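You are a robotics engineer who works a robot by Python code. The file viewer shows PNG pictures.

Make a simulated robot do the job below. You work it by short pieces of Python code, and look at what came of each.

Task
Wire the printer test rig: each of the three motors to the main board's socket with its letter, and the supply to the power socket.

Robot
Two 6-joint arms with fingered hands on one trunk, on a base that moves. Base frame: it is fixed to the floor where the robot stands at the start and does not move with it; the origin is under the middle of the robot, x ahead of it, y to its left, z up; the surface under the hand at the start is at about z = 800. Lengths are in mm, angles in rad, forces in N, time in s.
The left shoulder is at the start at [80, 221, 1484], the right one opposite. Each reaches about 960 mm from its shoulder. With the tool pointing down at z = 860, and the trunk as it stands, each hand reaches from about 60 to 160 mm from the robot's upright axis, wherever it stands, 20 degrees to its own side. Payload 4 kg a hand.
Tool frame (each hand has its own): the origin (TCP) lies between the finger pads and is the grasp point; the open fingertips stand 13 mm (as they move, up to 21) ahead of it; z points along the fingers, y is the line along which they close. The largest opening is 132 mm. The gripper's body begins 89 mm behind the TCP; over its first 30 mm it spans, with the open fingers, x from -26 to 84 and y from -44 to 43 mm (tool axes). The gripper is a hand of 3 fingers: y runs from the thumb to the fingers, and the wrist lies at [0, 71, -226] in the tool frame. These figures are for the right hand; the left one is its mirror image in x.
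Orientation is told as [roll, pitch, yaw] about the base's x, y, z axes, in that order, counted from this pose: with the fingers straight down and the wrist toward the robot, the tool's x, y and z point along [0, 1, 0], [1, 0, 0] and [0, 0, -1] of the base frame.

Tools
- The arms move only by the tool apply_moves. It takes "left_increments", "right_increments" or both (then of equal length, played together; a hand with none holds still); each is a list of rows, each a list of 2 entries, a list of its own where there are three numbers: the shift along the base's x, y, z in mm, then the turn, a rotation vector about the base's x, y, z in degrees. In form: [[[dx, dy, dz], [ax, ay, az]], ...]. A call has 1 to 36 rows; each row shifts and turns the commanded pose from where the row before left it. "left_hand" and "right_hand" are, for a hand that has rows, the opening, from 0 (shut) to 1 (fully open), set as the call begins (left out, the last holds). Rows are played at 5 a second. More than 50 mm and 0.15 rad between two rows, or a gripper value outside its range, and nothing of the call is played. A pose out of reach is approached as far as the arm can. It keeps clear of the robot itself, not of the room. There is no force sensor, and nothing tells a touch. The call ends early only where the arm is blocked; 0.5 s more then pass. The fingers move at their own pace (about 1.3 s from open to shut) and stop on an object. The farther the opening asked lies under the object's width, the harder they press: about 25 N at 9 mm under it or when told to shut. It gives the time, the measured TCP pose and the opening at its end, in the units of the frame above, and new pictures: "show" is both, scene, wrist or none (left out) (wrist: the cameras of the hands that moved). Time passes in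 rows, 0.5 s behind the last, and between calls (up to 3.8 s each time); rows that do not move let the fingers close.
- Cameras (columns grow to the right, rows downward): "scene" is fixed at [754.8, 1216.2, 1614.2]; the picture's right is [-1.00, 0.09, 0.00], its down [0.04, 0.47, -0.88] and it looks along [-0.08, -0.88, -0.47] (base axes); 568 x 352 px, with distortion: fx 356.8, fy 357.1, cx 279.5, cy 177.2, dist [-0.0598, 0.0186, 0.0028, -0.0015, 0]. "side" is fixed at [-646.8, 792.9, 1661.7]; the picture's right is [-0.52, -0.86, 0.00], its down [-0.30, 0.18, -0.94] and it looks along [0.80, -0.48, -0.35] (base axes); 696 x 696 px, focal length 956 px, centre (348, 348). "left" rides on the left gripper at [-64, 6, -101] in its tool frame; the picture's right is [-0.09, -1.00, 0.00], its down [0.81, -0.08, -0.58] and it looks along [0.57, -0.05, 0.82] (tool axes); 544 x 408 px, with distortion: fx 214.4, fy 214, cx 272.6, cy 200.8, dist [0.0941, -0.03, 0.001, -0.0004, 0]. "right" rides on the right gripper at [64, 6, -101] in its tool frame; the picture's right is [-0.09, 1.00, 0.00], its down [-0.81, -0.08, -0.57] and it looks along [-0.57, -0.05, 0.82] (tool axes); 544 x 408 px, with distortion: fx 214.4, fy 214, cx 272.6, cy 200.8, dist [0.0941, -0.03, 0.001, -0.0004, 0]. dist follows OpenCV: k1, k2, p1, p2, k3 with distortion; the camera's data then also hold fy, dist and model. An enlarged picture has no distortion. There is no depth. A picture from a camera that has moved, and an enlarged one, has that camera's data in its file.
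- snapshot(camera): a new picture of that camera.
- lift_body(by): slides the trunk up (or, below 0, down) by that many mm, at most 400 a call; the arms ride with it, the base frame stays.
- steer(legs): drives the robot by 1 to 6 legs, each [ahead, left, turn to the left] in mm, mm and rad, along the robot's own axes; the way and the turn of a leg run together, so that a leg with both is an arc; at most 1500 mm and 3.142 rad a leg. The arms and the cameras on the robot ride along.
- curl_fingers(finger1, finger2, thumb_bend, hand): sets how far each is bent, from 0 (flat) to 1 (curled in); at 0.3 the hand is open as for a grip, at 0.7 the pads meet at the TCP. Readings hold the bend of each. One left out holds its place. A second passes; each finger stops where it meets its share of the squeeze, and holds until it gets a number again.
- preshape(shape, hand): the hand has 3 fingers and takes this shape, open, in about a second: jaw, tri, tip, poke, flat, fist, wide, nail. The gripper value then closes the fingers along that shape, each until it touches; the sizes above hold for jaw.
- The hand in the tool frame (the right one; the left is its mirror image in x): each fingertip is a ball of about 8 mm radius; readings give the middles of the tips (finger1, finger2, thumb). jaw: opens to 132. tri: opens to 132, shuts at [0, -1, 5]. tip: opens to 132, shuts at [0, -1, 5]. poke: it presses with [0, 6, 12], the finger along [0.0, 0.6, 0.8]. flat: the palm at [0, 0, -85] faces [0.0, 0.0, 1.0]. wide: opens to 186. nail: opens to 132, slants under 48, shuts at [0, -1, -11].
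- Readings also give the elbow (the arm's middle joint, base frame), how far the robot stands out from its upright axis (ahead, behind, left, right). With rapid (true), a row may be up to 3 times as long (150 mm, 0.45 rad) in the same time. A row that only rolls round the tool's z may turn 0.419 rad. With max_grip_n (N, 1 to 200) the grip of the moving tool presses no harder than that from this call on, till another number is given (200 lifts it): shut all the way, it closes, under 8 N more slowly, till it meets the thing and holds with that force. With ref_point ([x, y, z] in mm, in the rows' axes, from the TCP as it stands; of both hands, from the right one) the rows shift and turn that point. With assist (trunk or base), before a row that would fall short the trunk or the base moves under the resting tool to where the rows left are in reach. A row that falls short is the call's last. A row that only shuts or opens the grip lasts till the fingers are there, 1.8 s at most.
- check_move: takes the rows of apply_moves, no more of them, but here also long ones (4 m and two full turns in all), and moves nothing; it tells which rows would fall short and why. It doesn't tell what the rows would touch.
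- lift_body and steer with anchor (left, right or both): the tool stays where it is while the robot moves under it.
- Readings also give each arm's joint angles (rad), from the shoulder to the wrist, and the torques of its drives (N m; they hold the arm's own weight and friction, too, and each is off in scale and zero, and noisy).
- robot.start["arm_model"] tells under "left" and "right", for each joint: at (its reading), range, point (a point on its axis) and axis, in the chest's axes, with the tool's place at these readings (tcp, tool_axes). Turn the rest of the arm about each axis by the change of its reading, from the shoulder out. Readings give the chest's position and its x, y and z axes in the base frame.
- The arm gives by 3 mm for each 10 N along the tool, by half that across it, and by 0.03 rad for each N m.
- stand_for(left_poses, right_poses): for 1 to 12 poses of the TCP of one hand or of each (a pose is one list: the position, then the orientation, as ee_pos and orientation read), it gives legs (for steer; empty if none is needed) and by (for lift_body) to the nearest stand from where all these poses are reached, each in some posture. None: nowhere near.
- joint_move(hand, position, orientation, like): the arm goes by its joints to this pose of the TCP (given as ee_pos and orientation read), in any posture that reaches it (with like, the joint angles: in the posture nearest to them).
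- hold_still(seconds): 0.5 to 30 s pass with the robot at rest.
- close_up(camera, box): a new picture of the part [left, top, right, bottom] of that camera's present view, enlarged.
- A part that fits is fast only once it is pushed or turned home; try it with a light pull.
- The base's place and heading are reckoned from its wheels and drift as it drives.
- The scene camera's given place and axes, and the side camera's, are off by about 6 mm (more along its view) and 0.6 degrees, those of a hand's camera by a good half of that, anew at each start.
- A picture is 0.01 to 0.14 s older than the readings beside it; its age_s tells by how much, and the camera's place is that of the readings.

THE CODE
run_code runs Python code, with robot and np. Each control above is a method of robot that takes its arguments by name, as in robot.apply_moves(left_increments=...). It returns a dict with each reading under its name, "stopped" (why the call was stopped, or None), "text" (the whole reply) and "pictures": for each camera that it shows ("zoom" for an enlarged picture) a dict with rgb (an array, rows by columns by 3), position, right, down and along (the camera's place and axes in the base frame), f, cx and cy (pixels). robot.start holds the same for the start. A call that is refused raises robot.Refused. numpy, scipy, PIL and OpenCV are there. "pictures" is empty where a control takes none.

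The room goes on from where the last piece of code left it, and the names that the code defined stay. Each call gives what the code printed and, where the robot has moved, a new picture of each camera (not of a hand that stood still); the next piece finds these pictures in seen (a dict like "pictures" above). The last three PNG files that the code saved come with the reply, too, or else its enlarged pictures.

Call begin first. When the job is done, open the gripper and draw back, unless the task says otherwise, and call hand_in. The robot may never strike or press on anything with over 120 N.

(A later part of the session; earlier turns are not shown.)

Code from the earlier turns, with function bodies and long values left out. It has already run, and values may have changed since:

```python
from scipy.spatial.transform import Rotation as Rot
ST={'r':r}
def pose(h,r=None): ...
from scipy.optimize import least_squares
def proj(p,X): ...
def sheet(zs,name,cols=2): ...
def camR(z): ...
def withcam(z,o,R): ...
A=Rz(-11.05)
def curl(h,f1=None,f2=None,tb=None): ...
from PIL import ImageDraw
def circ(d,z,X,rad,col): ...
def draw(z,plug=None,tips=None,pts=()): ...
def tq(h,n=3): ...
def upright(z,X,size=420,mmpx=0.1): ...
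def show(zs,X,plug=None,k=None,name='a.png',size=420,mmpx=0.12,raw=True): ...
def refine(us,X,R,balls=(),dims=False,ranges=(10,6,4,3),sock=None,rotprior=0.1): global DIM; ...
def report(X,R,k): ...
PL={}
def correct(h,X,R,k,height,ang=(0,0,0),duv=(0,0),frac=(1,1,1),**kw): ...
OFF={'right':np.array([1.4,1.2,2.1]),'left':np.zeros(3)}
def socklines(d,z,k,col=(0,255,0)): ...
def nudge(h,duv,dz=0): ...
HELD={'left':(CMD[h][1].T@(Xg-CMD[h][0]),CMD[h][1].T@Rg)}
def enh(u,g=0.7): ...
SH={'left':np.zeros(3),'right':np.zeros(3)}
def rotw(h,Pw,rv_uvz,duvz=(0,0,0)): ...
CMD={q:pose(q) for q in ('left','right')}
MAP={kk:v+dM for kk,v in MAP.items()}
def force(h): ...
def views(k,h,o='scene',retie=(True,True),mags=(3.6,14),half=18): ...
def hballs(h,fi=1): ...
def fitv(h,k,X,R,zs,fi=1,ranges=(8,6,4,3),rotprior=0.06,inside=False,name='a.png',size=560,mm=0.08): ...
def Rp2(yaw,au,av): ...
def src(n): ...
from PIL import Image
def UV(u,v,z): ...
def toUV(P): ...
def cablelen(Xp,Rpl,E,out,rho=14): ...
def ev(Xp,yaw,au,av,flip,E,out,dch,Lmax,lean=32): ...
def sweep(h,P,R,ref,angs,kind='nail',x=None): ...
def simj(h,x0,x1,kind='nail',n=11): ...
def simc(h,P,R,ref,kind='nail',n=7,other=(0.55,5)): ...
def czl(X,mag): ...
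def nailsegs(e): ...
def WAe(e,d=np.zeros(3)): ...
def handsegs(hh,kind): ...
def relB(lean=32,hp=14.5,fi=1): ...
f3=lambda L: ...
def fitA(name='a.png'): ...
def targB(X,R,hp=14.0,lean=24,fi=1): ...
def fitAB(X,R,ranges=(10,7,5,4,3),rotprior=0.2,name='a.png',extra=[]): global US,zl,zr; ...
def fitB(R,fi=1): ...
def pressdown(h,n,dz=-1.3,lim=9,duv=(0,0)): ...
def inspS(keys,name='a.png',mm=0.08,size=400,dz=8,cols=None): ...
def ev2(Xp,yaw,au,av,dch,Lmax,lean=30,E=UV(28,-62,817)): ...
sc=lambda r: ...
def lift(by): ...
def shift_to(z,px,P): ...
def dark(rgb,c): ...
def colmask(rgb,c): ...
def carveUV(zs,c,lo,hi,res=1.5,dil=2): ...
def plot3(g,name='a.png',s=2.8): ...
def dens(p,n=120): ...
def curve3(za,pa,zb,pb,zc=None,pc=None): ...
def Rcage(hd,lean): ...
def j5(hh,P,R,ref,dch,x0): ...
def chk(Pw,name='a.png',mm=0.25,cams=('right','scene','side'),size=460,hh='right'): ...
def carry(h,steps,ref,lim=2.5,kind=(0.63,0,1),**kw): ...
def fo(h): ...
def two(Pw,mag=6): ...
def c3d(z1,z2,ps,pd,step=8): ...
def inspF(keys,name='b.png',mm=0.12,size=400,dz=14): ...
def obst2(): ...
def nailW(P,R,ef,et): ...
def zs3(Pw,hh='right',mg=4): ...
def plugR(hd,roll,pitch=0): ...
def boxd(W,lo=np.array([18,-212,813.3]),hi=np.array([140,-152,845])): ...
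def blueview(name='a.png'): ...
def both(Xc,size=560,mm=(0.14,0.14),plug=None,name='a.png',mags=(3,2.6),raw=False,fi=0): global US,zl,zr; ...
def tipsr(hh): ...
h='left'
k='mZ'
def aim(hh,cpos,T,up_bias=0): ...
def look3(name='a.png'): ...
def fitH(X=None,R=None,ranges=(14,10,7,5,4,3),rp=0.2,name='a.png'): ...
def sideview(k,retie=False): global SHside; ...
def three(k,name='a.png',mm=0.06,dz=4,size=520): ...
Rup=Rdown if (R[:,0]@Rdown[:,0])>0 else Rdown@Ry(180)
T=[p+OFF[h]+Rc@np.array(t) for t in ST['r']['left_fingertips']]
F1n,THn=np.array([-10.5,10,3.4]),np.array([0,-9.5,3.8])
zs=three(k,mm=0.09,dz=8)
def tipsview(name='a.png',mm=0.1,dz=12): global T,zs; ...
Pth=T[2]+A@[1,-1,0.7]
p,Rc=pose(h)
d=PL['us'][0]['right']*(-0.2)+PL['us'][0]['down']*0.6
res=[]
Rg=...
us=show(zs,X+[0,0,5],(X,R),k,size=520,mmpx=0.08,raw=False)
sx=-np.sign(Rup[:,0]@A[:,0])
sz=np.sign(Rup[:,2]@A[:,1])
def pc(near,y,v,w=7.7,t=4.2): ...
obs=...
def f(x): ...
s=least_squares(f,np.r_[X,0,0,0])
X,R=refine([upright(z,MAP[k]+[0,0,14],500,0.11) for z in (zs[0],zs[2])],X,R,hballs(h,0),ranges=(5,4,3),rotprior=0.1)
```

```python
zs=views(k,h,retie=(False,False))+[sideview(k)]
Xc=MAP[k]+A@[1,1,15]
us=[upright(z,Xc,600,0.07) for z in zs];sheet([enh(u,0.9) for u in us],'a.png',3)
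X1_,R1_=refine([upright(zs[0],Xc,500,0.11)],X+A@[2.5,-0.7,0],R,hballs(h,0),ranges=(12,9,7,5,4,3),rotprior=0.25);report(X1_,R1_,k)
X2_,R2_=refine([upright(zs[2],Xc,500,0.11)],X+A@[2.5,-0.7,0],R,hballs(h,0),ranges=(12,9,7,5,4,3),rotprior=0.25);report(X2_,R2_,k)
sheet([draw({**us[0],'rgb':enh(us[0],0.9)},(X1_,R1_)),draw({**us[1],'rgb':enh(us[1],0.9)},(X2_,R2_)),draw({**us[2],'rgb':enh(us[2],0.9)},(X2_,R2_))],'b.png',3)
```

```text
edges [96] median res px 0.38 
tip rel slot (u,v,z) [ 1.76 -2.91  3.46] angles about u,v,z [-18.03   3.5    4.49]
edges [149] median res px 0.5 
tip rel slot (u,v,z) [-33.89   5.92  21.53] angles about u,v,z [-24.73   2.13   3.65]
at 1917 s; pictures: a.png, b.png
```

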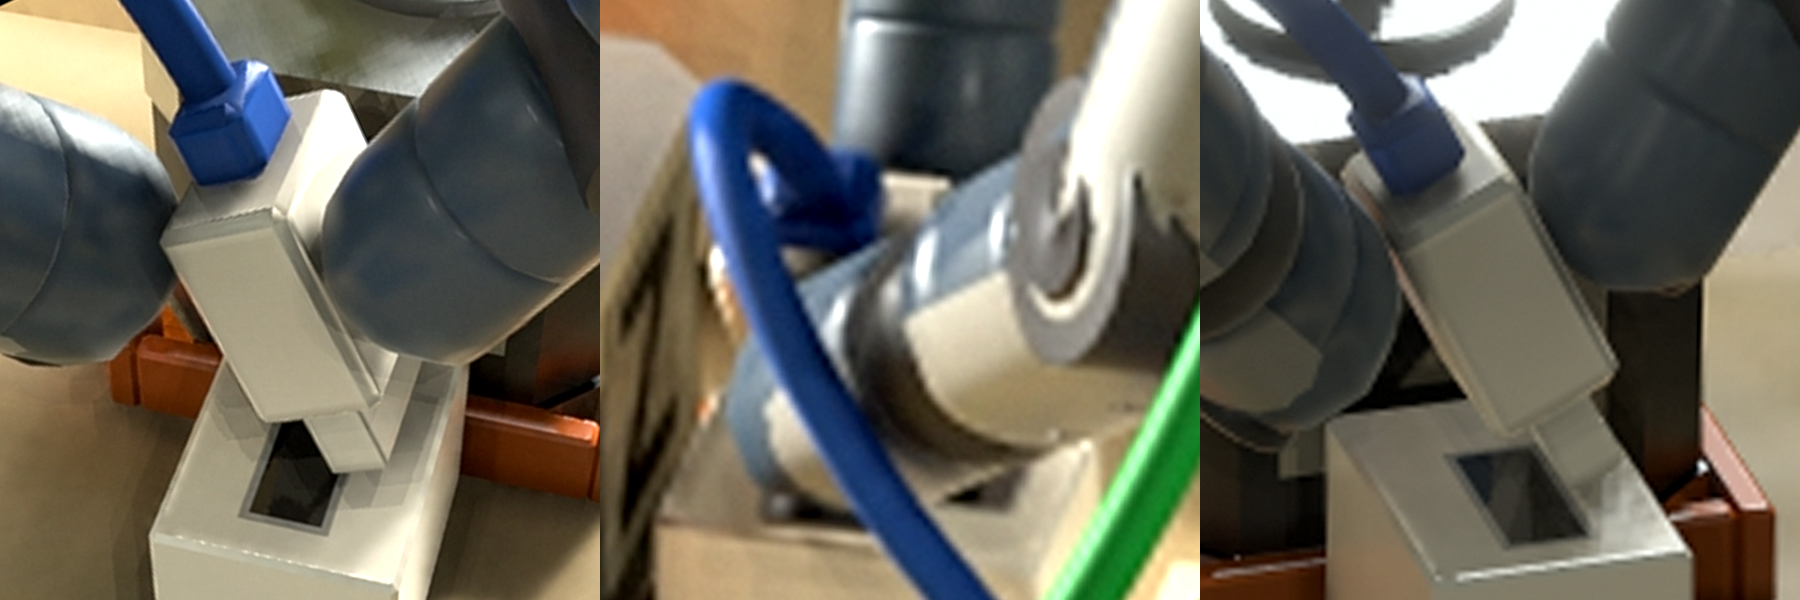

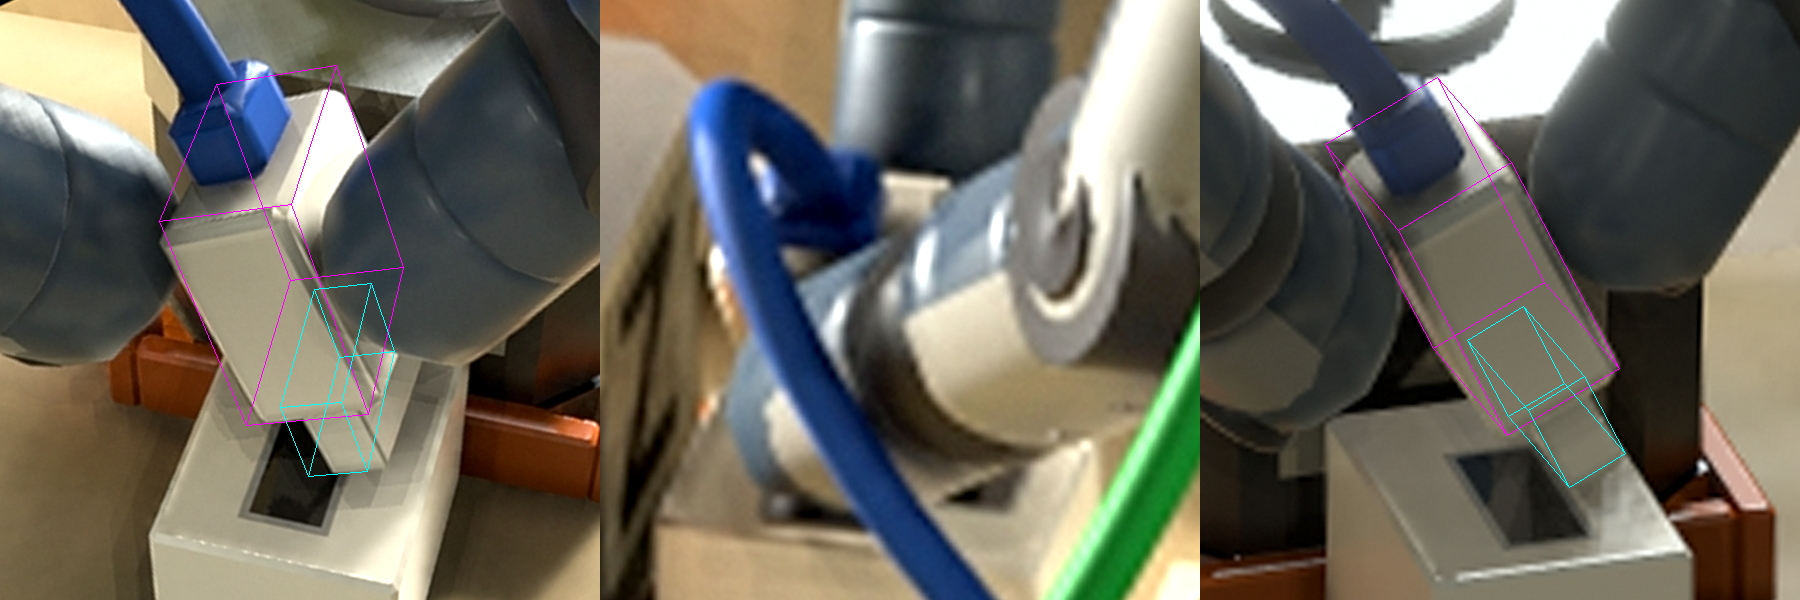

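```python
Rg=Rot.from_rotvec(A@np.array([-25,3,3.]),degrees=True).as_matrix()@Rup
X,R=refine([upright(z,Xc,500,0.11) for z in (zs[0],zs[2])],MAP[k]+A@[1,-1.8,9.2],Rg,hballs(h,0),ranges=(12,9,7,5,4,3),rotprior=0.2);report(X,R,k)
sheet([draw({**u,'rgb':enh(u,0.9)},(X,R)) for u in us],'a.png',3)
p,Rc=pose(h);print('now',[R.T@(T[i]-X) for i in (0,2)],'nominal',[R.T@(p+OFF[h]+Rc@t-X) for t in (F1n,THn)],A.T@(X-MAP[k]))
```

```text
edges [97, 133] median res px 0.49 
tip rel slot (u,v,z) [ 2.74 -4.68  2.1 ] angles about u,v,z [-24.48   2.56   5.1 ]
now [array([ -2.69,  -9.21, -13.26]), array([ -2.07, -16.78,  14.28])] nominal [array([ -3.25, -12.58, -11.11]), array([ -1.34, -19.26,   9.92])] [ 2.9  -1.86  8.28]
at 1917 s; pictures: a.png
```

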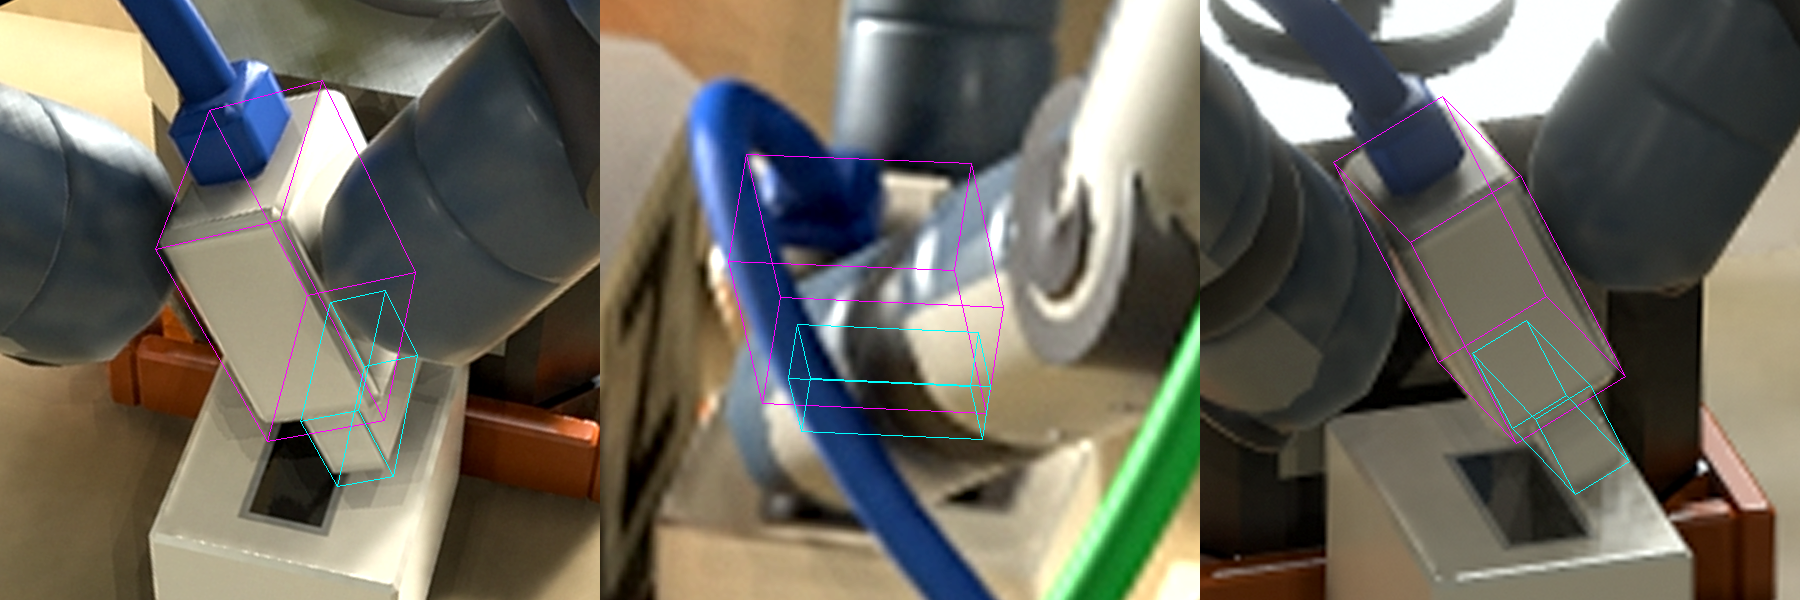

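```python
nudge(h,(1.2,-0.8),-2.0);nudge(h,(1.2,-0.6),-2.0)
ST['r']=robot.hold_still(seconds=1.0)
def refit(X,R,ranges=(16,12,9,7,5,4,3),rp=0.2,inside=False,name='a.png'):
    global zs,us,T
    zs=views(k,h,retie=(False,False))+[sideview(k)];Xc=MAP[k]+A@[1,1,12]
    X,R=refine([upright(z,Xc,500,0.11) for z in (zs[0],zs[2])],X,R,hballs(h,0),ranges=ranges,rotprior=rp,sock=MAP[k][2] if inside else None);report(X,R,k)
    p,Rc=pose(h);T=[p+OFF[h]+Rc@np.array(t) for t in ST['r'][h+'_fingertips']];us=[upright(z,Xc,520,0.085) for z in zs];ims=[]
    for u in us:
        im=Image.fromarray(draw({**u,'rgb':enh(u,0.9)},(X,R)));d=ImageDraw.Draw(im);socklines(d,u,k)
        for i in (0,2):circ(d,u,T[i],8,(255,255,0))
        ims.append(np.array(im))
    sheet([enh(u,0.9) for u in us]+ims,name,3)
    print('now',[R.T@(T[i]-X) for i in (0,2)],'nominal',[R.T@(p+OFF[h]+Rc@t-X) for t in (F1n,THn)],'front',A.T@(X-MAP[k]));PL['X'],PL['R']=X,R;return X,R
X,R=refit(X+A@[0.8,-0.5,-1.2],R)
```

```text
nudge (1.2, -0.8) -2.0 read-cmd [-0.86 -0.17  0.9 ] F [-0.3   0.42 -0.25]
nudge (1.2, -0.6) -2.0 read-cmd [-0.71 -0.21  1.1 ] F [-0.56  0.41  0.57]
edges [96, 138] median res px 0.34 
tip rel slot (u,v,z) [ 3.45 -4.51  1.74] angles about u,v,z [-26.21   8.16   6.45]
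now [array([ -4.08,  -5.23, -13.52]), array([ -2.98, -13.59,  13.77])] nominal [array([ -4.86,  -8.58, -11.43]), array([ -2.66, -16.  ,   9.33])] front [ 4.21 -1.47  7.77]
at 1920 s; pictures: scene, left, side, a.png
```

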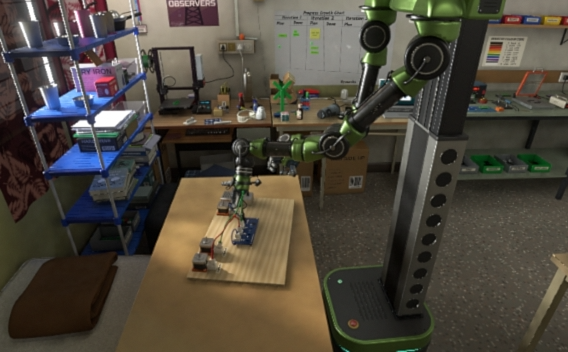

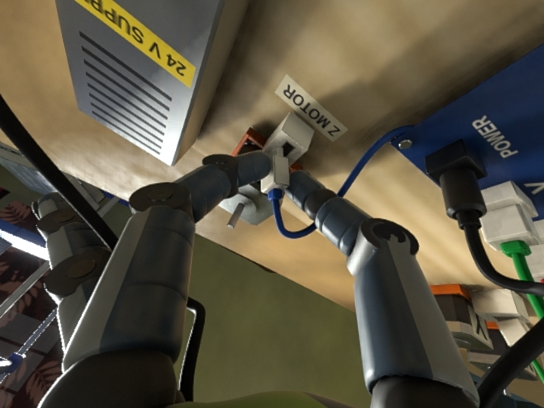

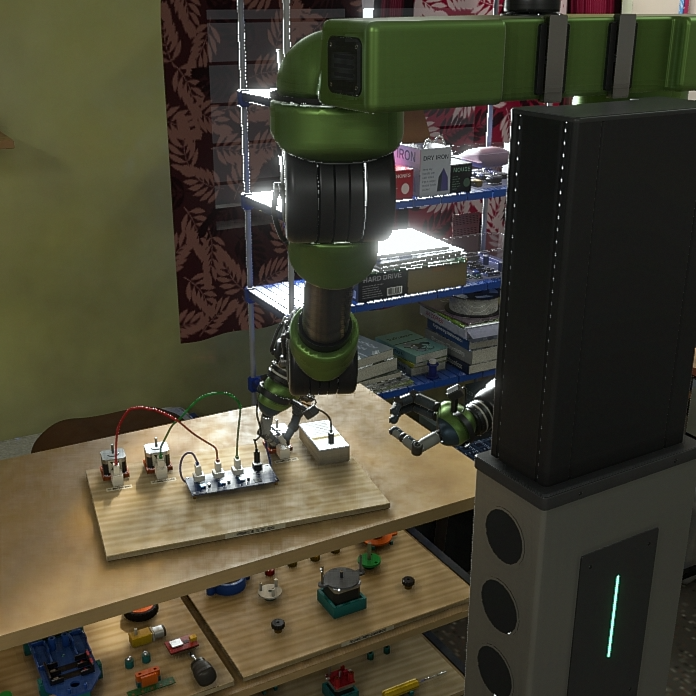

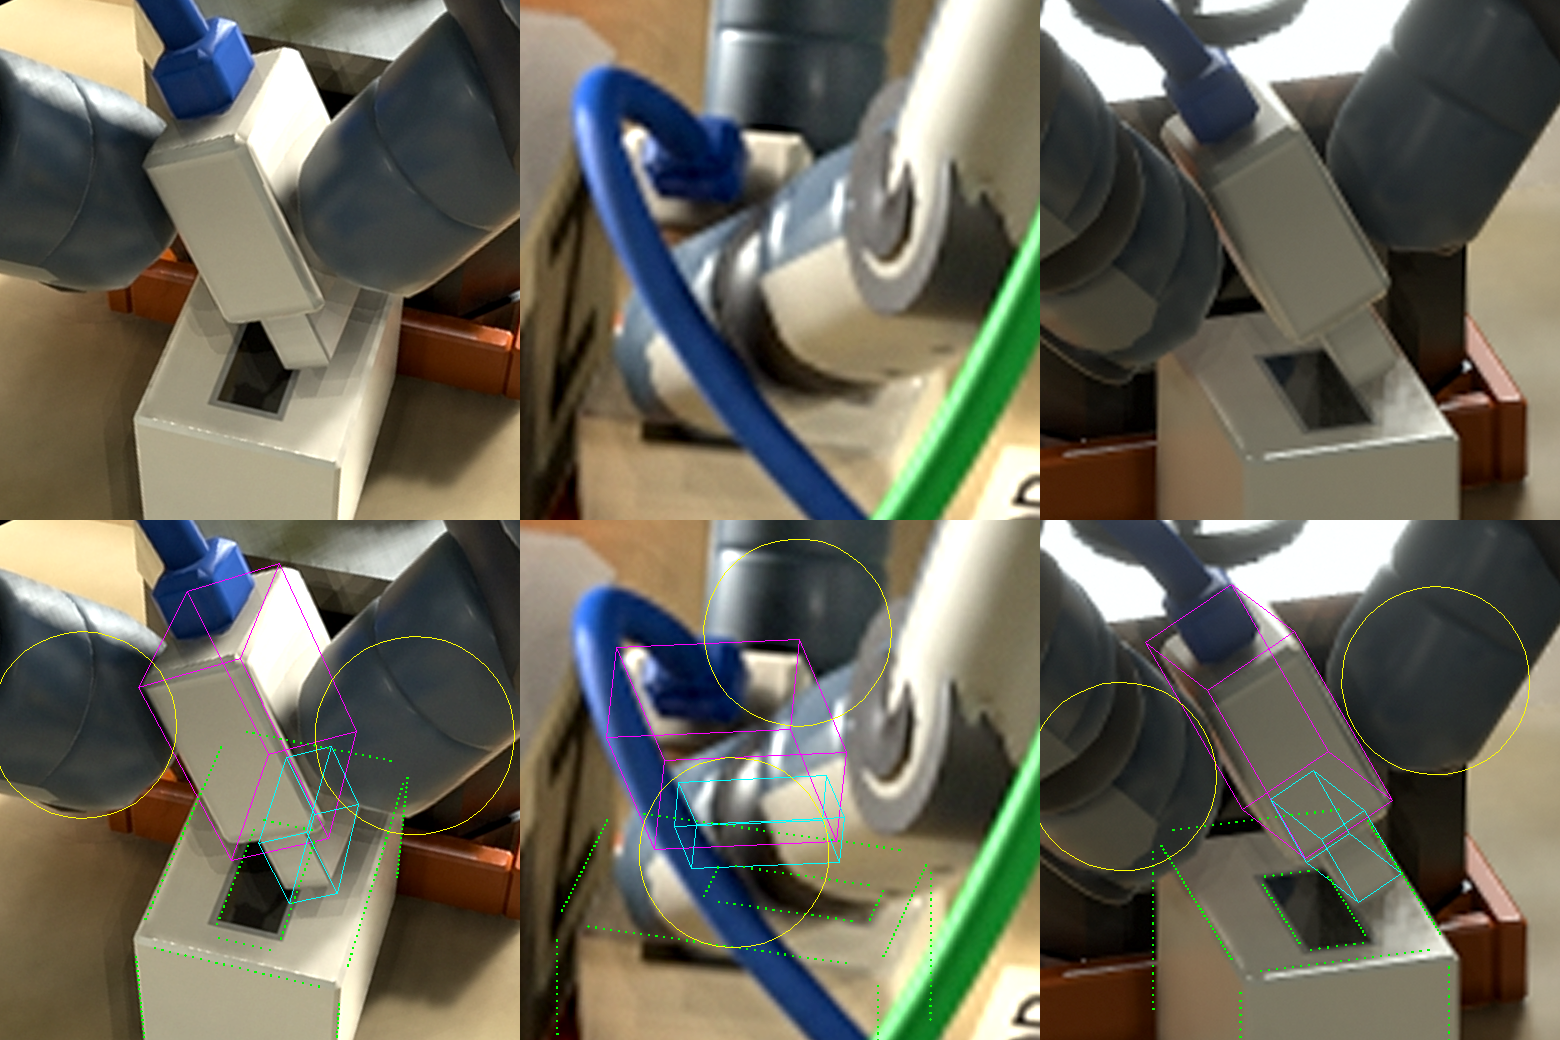

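```python
curl('left',0.745,None,0.716)
ST['r']=robot.hold_still(seconds=1.0);print(ST['r']['left_fingertips'],ST['r']['left_bend'],force(h))
Rg=Rot.from_rotvec(A@np.array([-12,6,3.]),degrees=True).as_matrix()@Rup
X,R=refit(MAP[k]+A@[3,1,8.5],Rg,ranges=(24,16,12,9,7,5,4,3),rp=0.3)
```

```text
left tips [[-11.9, 10.8, 4.0], [11.1, 102.9, -13.7], [-0.3, -6.0, 2.8]] [0.68, 0.0, 0.72]
[[-11.7, 12.0, 5.2], [11.1, 102.9, -13.7], [-0.3, -6.0, 2.8]] [0.68, 0.0, 0.72] [-1.38  0.06 -1.24]
edges [76, 85] median res px 0.5 
tip rel slot (u,v,z) [ 1.91 -0.64  1.97] angles about u,v,z [-6.73 12.06  6.3 ]
now [array([ -4.18,  -8.76, -11.43]), array([ -1.92, -12.06,   9.64])] nominal [array([ -4.86, -10.34,  -9.04]), array([ -2.1 , -10.51,  12.94])] front [3.28 0.23 8.58]
at 1923 s; pictures: scene, left, side, a.png
```

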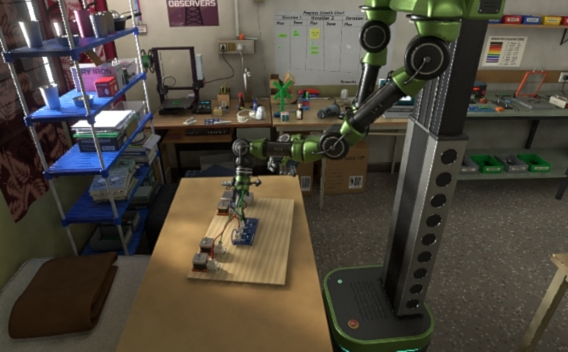

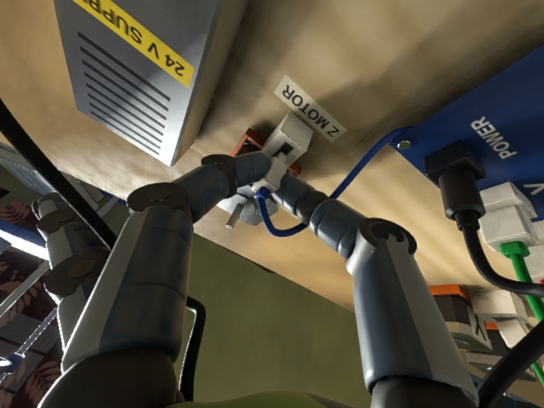

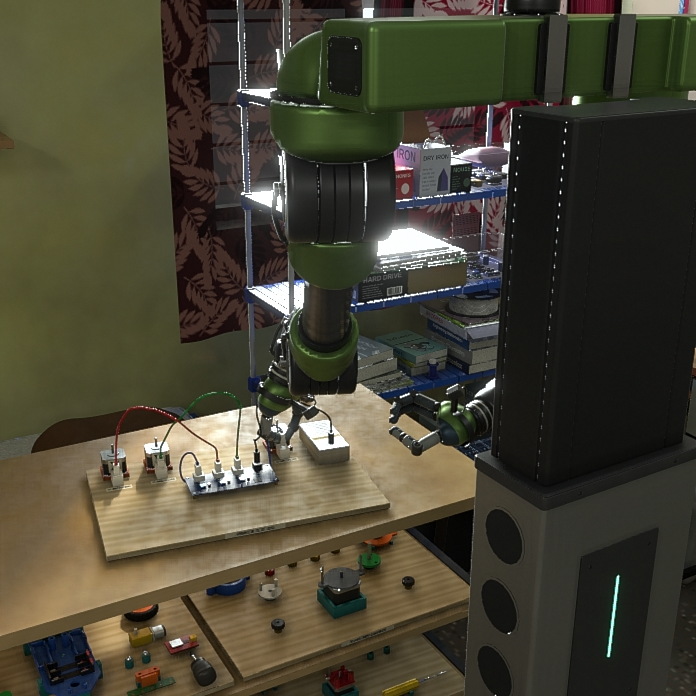

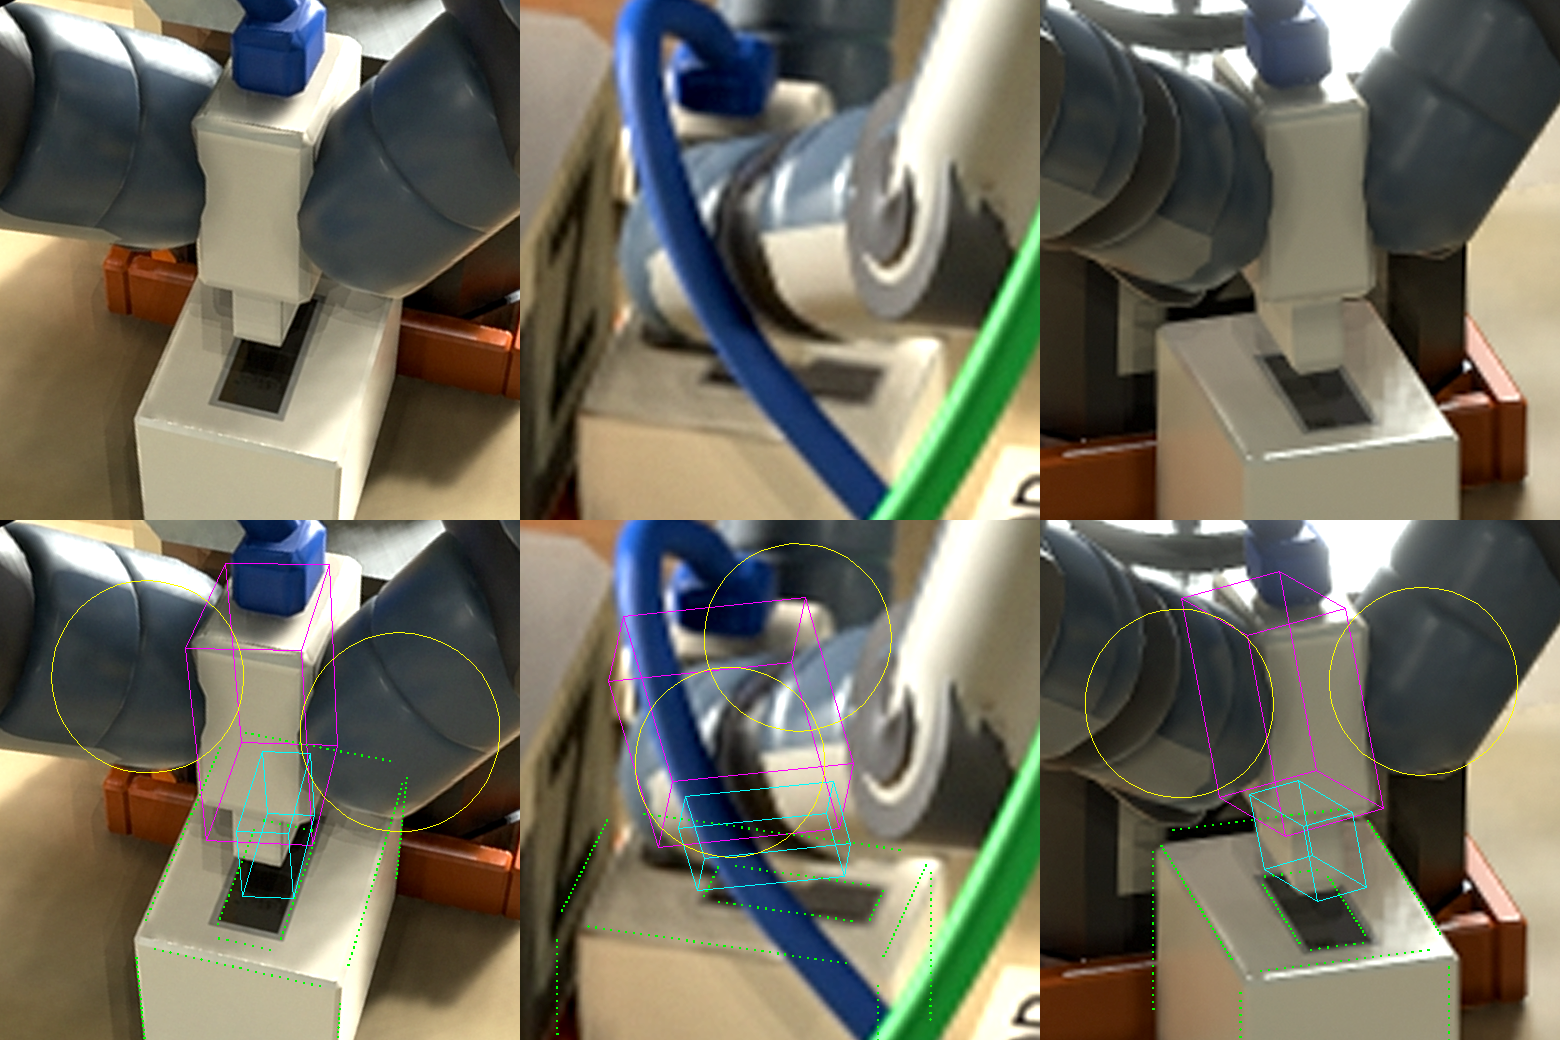

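```python
Rg=Rot.from_rotvec(A@np.array([1,2,1.]),degrees=True).as_matrix()@Rup
X,R=refit(MAP[k]+A@[4,-0.3,9.8],Rg,ranges=(12,9,7,5,4,3),rp=0.15)
```

```text
edges [85, 113] median res px 0.32 
tip rel slot (u,v,z) [4.46 0.23 3.11] angles about u,v,z [-0.89  2.81 -1.7 ]
now [array([ -2.56,  -8.98, -10.88]), array([-2.91, -9.83, 10.54])] nominal [array([ -3.34, -10.42,  -8.43]), array([-3.81, -8.02, 13.58])] front [4.8  0.33 9.9 ]
at 1923 s; pictures: a.png
```

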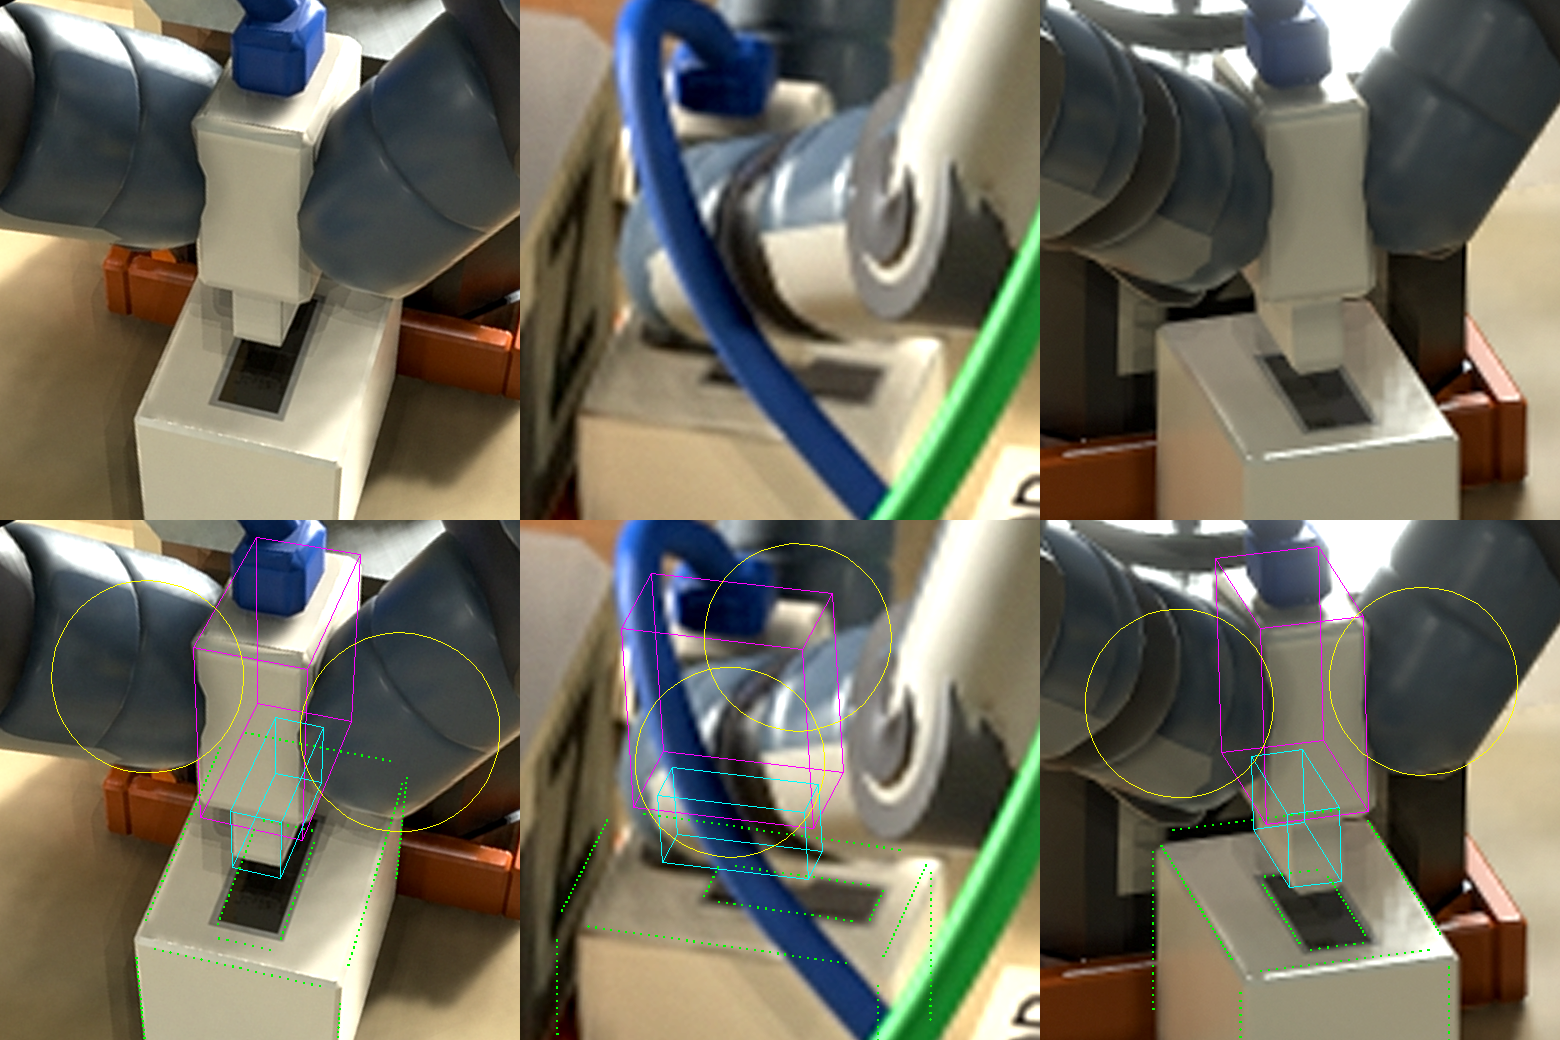

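```python
p,Rc=CMD[h];pr,Rr=pose(h)
HELD[h]=(Rr.T@(X-OFF[h]-pr),Rr.T@R)
correct(h,X,R,k,1.5,ang=(2,0,0),duv=(-0.2,0),frac=(1,0.7,0.6),step=1.5,astep=1.0)
ST['r']=robot.hold_still(seconds=0.5)
X,R=refit(PL['X'],PL['R'],ranges=(12,9,7,5,4,3),rp=0.1)
```

```text
left pinch [830.31  38.2  852.97] read-cmd [0.35 0.62 1.  ] q [-0.466, 0.545, 0.0, 0.923, -0.534, -1.58, -0.607]
edges [93, 125] median res px 0.4 
tip rel slot (u,v,z) [ 0.59 -0.3   2.55] angles about u,v,z [ 2.22 -0.63  0.35]
now [array([-2.03, -8.38, -9.68]), array([-0.57, -9.48, 11.08])] nominal [array([-2.73, -9.82, -7.21]), array([-2.87, -7.28, 14.79])] front [ 0.51 -0.56  9.34]
at 1925 s; pictures: scene, left, side, a.png
```

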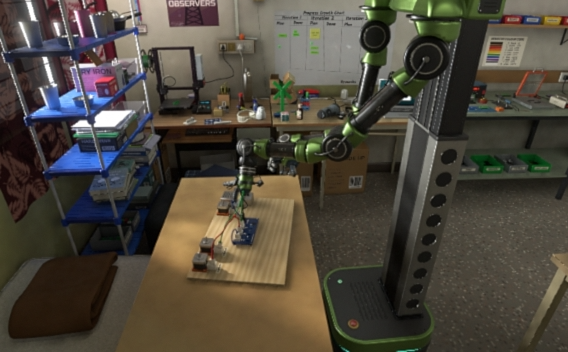

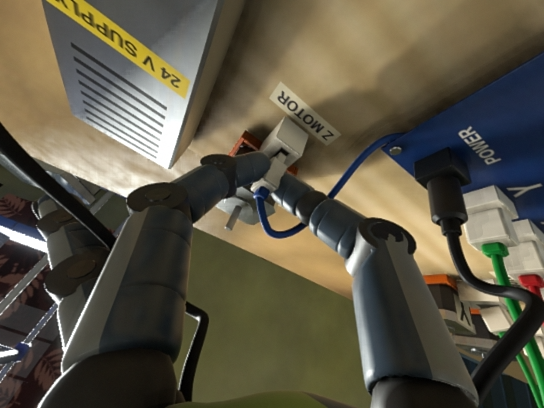

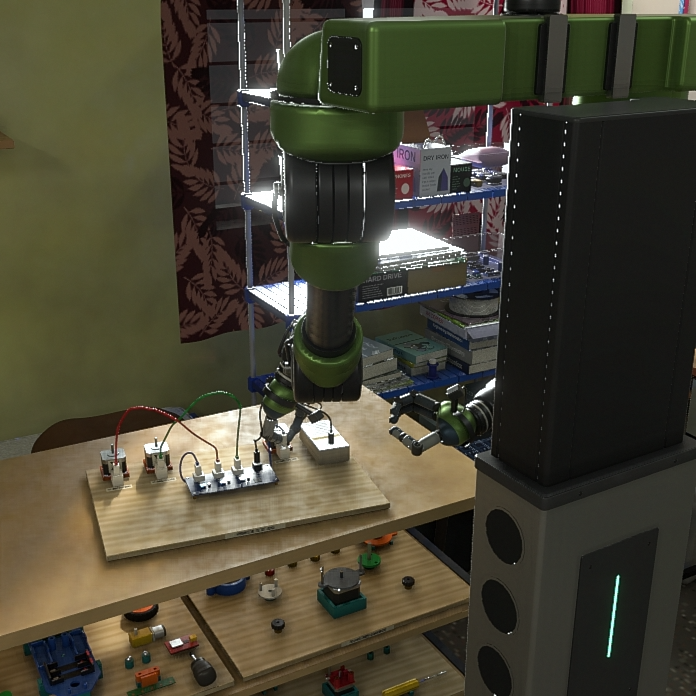

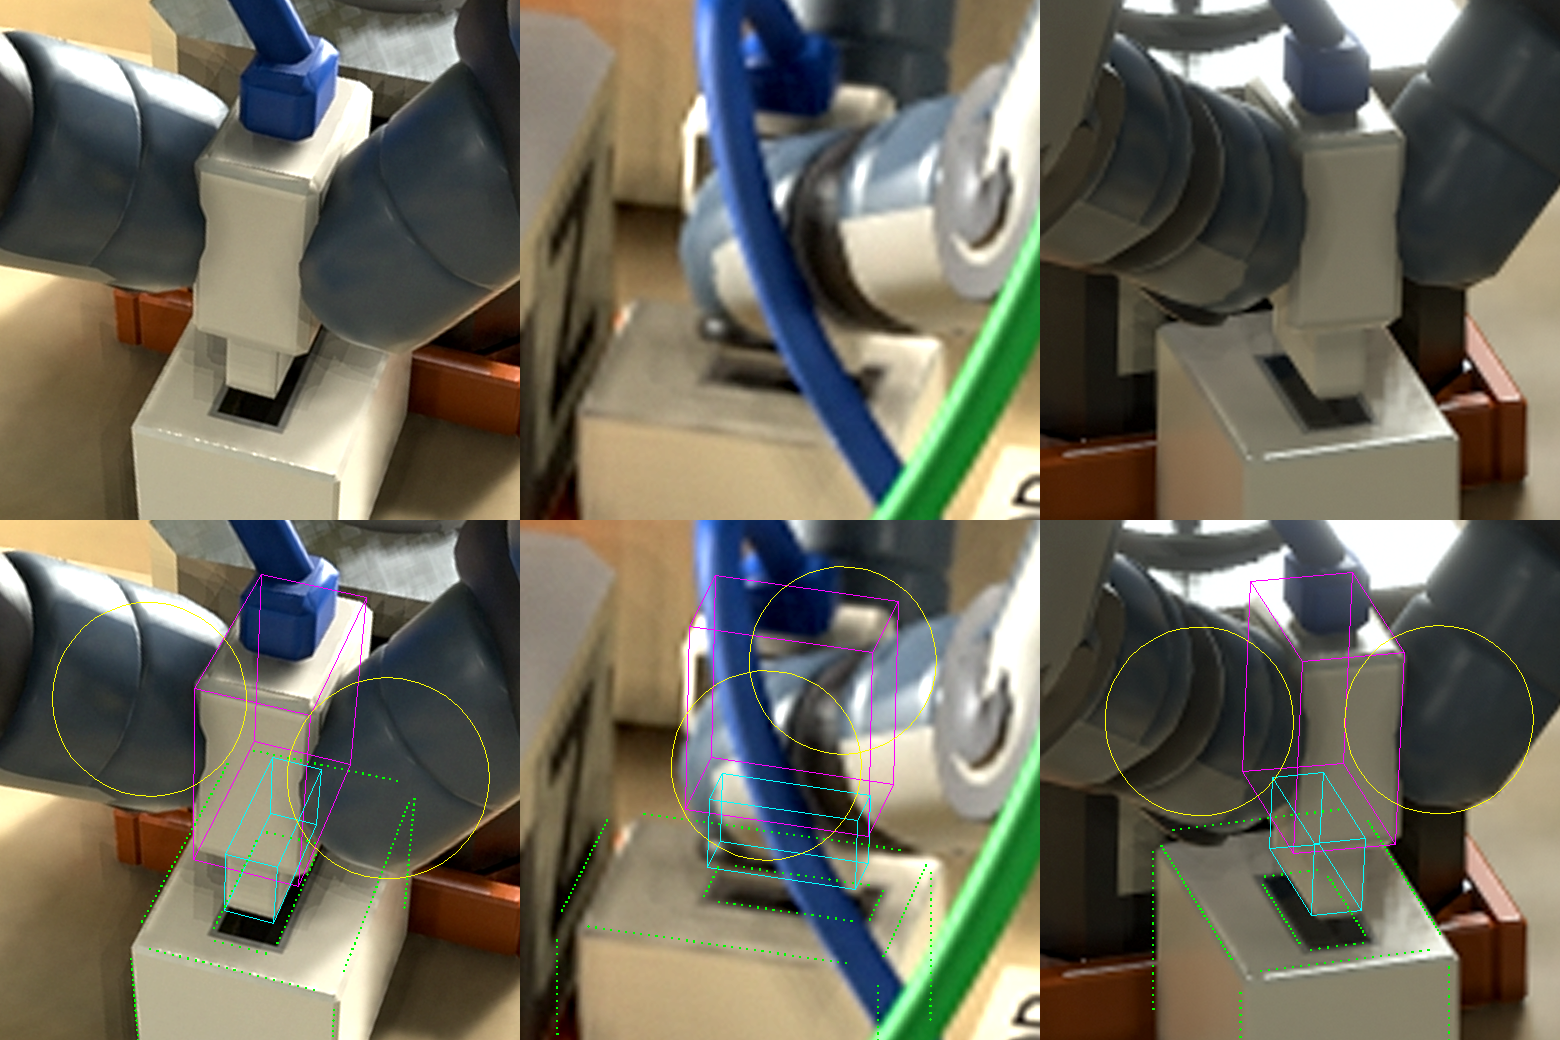

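```python
nudge(h,(-0.7,0.2),-1.0)
PL['t0']=tq(h,2)
pressdown(h,5,dz=-1.1,lim=4.5)
def quick(name='a.png',mm=0.07,dz=7):
    zs=three(k,name,mm=mm,dz=dz);print(ST['r'][h+'_fingertips'],ST['r'][h+'_bend']);return zs
zs=quick()
```

```text
nudge (-0.7, 0.2) -1.0 read-cmd [ 0.78 -0.29  2.11] F [-0.67 -0.12  0.55]
nudge (0, 0) -1.1 read-cmd [-0.46 -0.23  1.01] F [-0.94 -0.63  2.5 ]
nudge (0, 0) -1.1 read-cmd [-0.53  0.16  0.61] F [-1.1  -0.7   3.71]
nudge (0, 0) -1.1 read-cmd [-0.55  0.26  1.21] F [-1.17 -0.95  4.39]
nudge (0, 0) -1.1 read-cmd [0.16 0.81 1.41] F [-1.47 -0.9   5.6 ]
[[-12.4, 13.2, 5.3], [11.1, 102.9, -13.7], [0.0, -4.3, 1.7]] [0.67, 0.0, 0.73]
at 1929 s; pictures: scene, left, side, a.png
```

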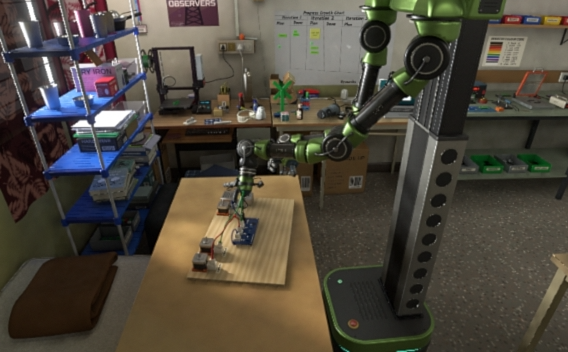

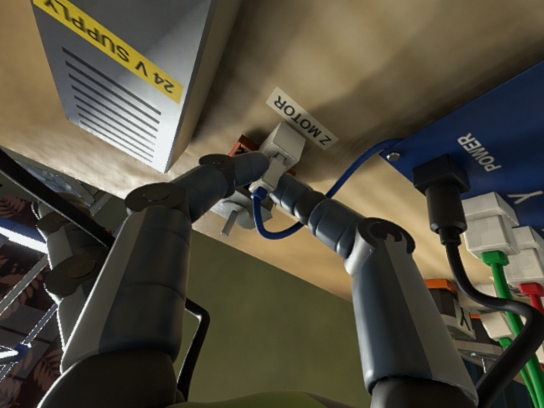

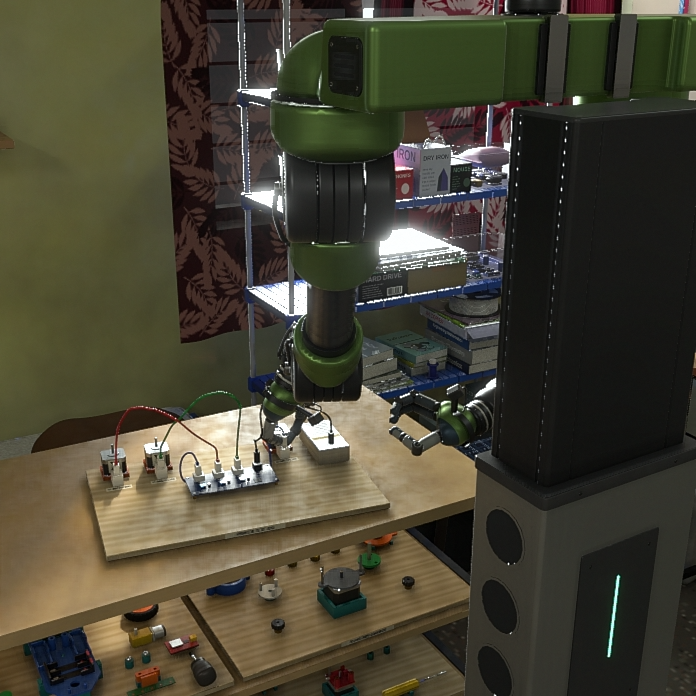

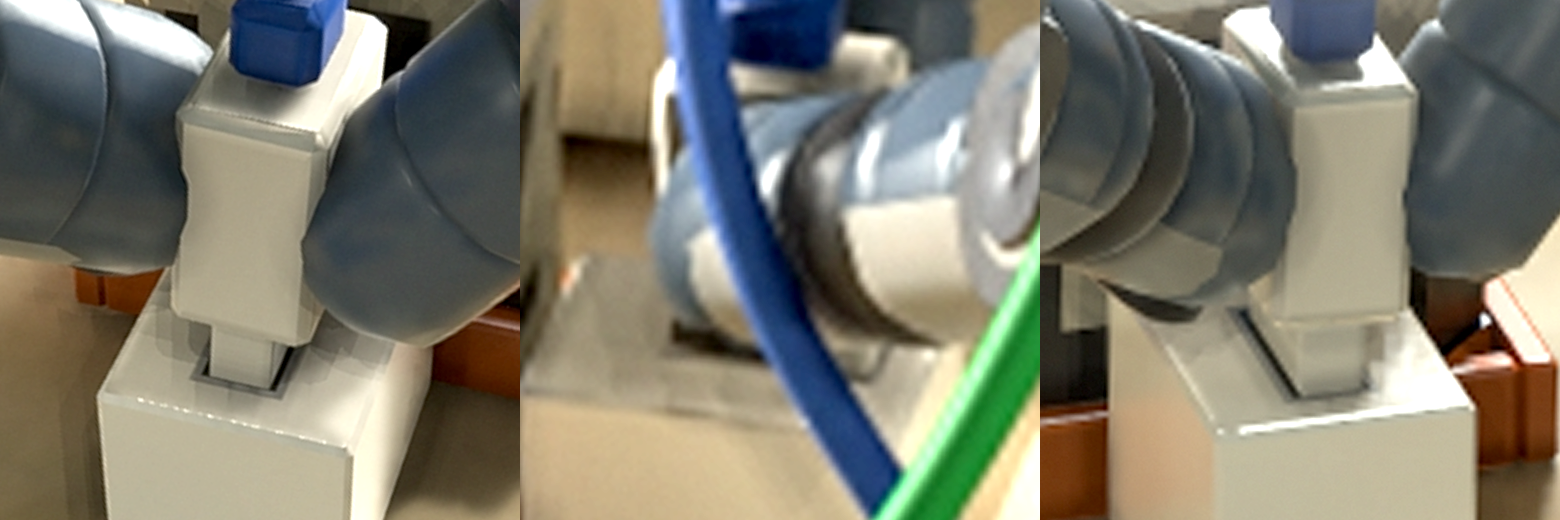

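```python
pressdown(h,2,dz=-1.1,lim=9.5)
zs=quick()
```

```text
nudge (0, 0) -1.1 read-cmd [0.37 0.76 2.33] F [-1.41 -0.85  6.01]
nudge (0, 0) -1.1 read-cmd [0.37 0.76 3.33] F [-1.76 -0.84  7.18]
[[-12.4, 13.2, 5.3], [11.1, 102.9, -13.7], [0.0, -4.3, 1.7]] [0.67, 0.0, 0.73]
at 1930 s; pictures: scene, side, a.png
```

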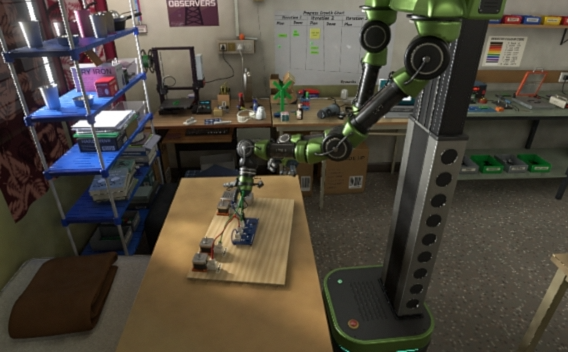

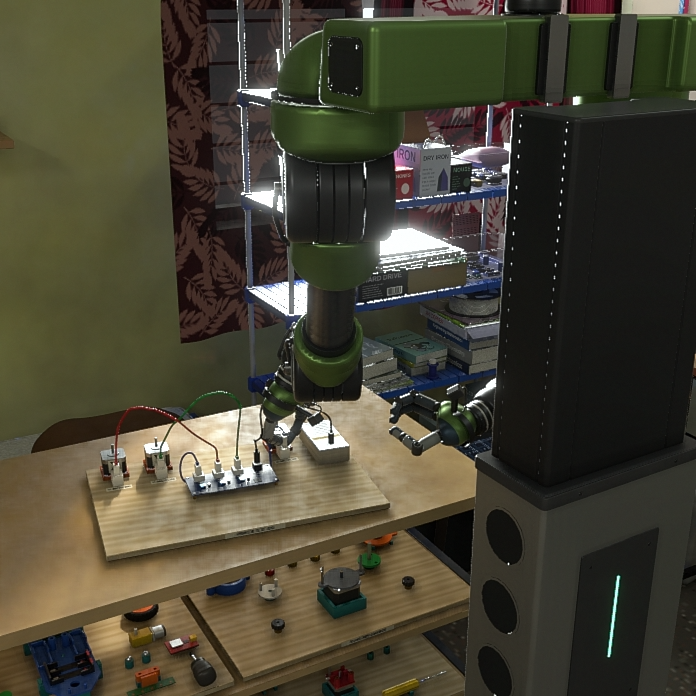

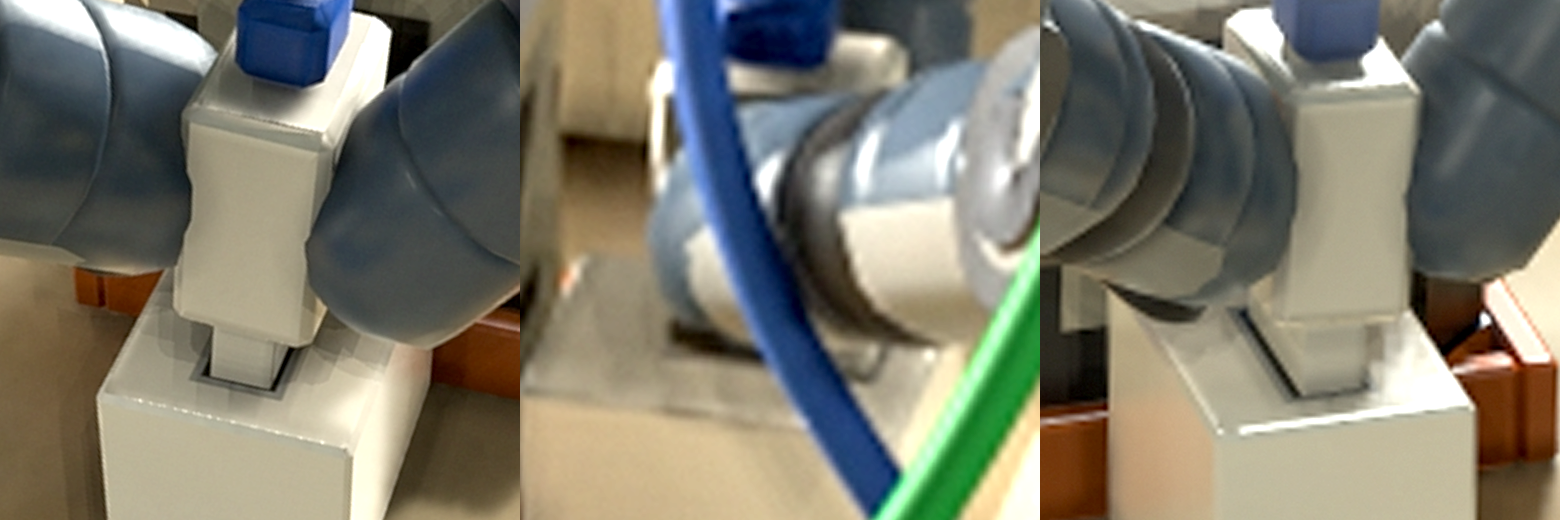

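```python
pressdown(h,2,dz=-1.1,lim=10.5)
zs=quick()
```

```text
nudge (0, 0) -1.1 read-cmd [ 0.54 -1.14  3.13] F [-1.67  0.27  7.71]
nudge (0, 0) -1.1 read-cmd [ 0.64 -1.12  3.83] F [-1.61 -0.14  7.63]
[[-12.3, 14.5, 6.0], [11.1, 102.9, -13.7], [-0.6, -3.2, 2.0]] [0.67, 0.0, 0.74]
at 1934 s; pictures: scene, left, side, a.png
```

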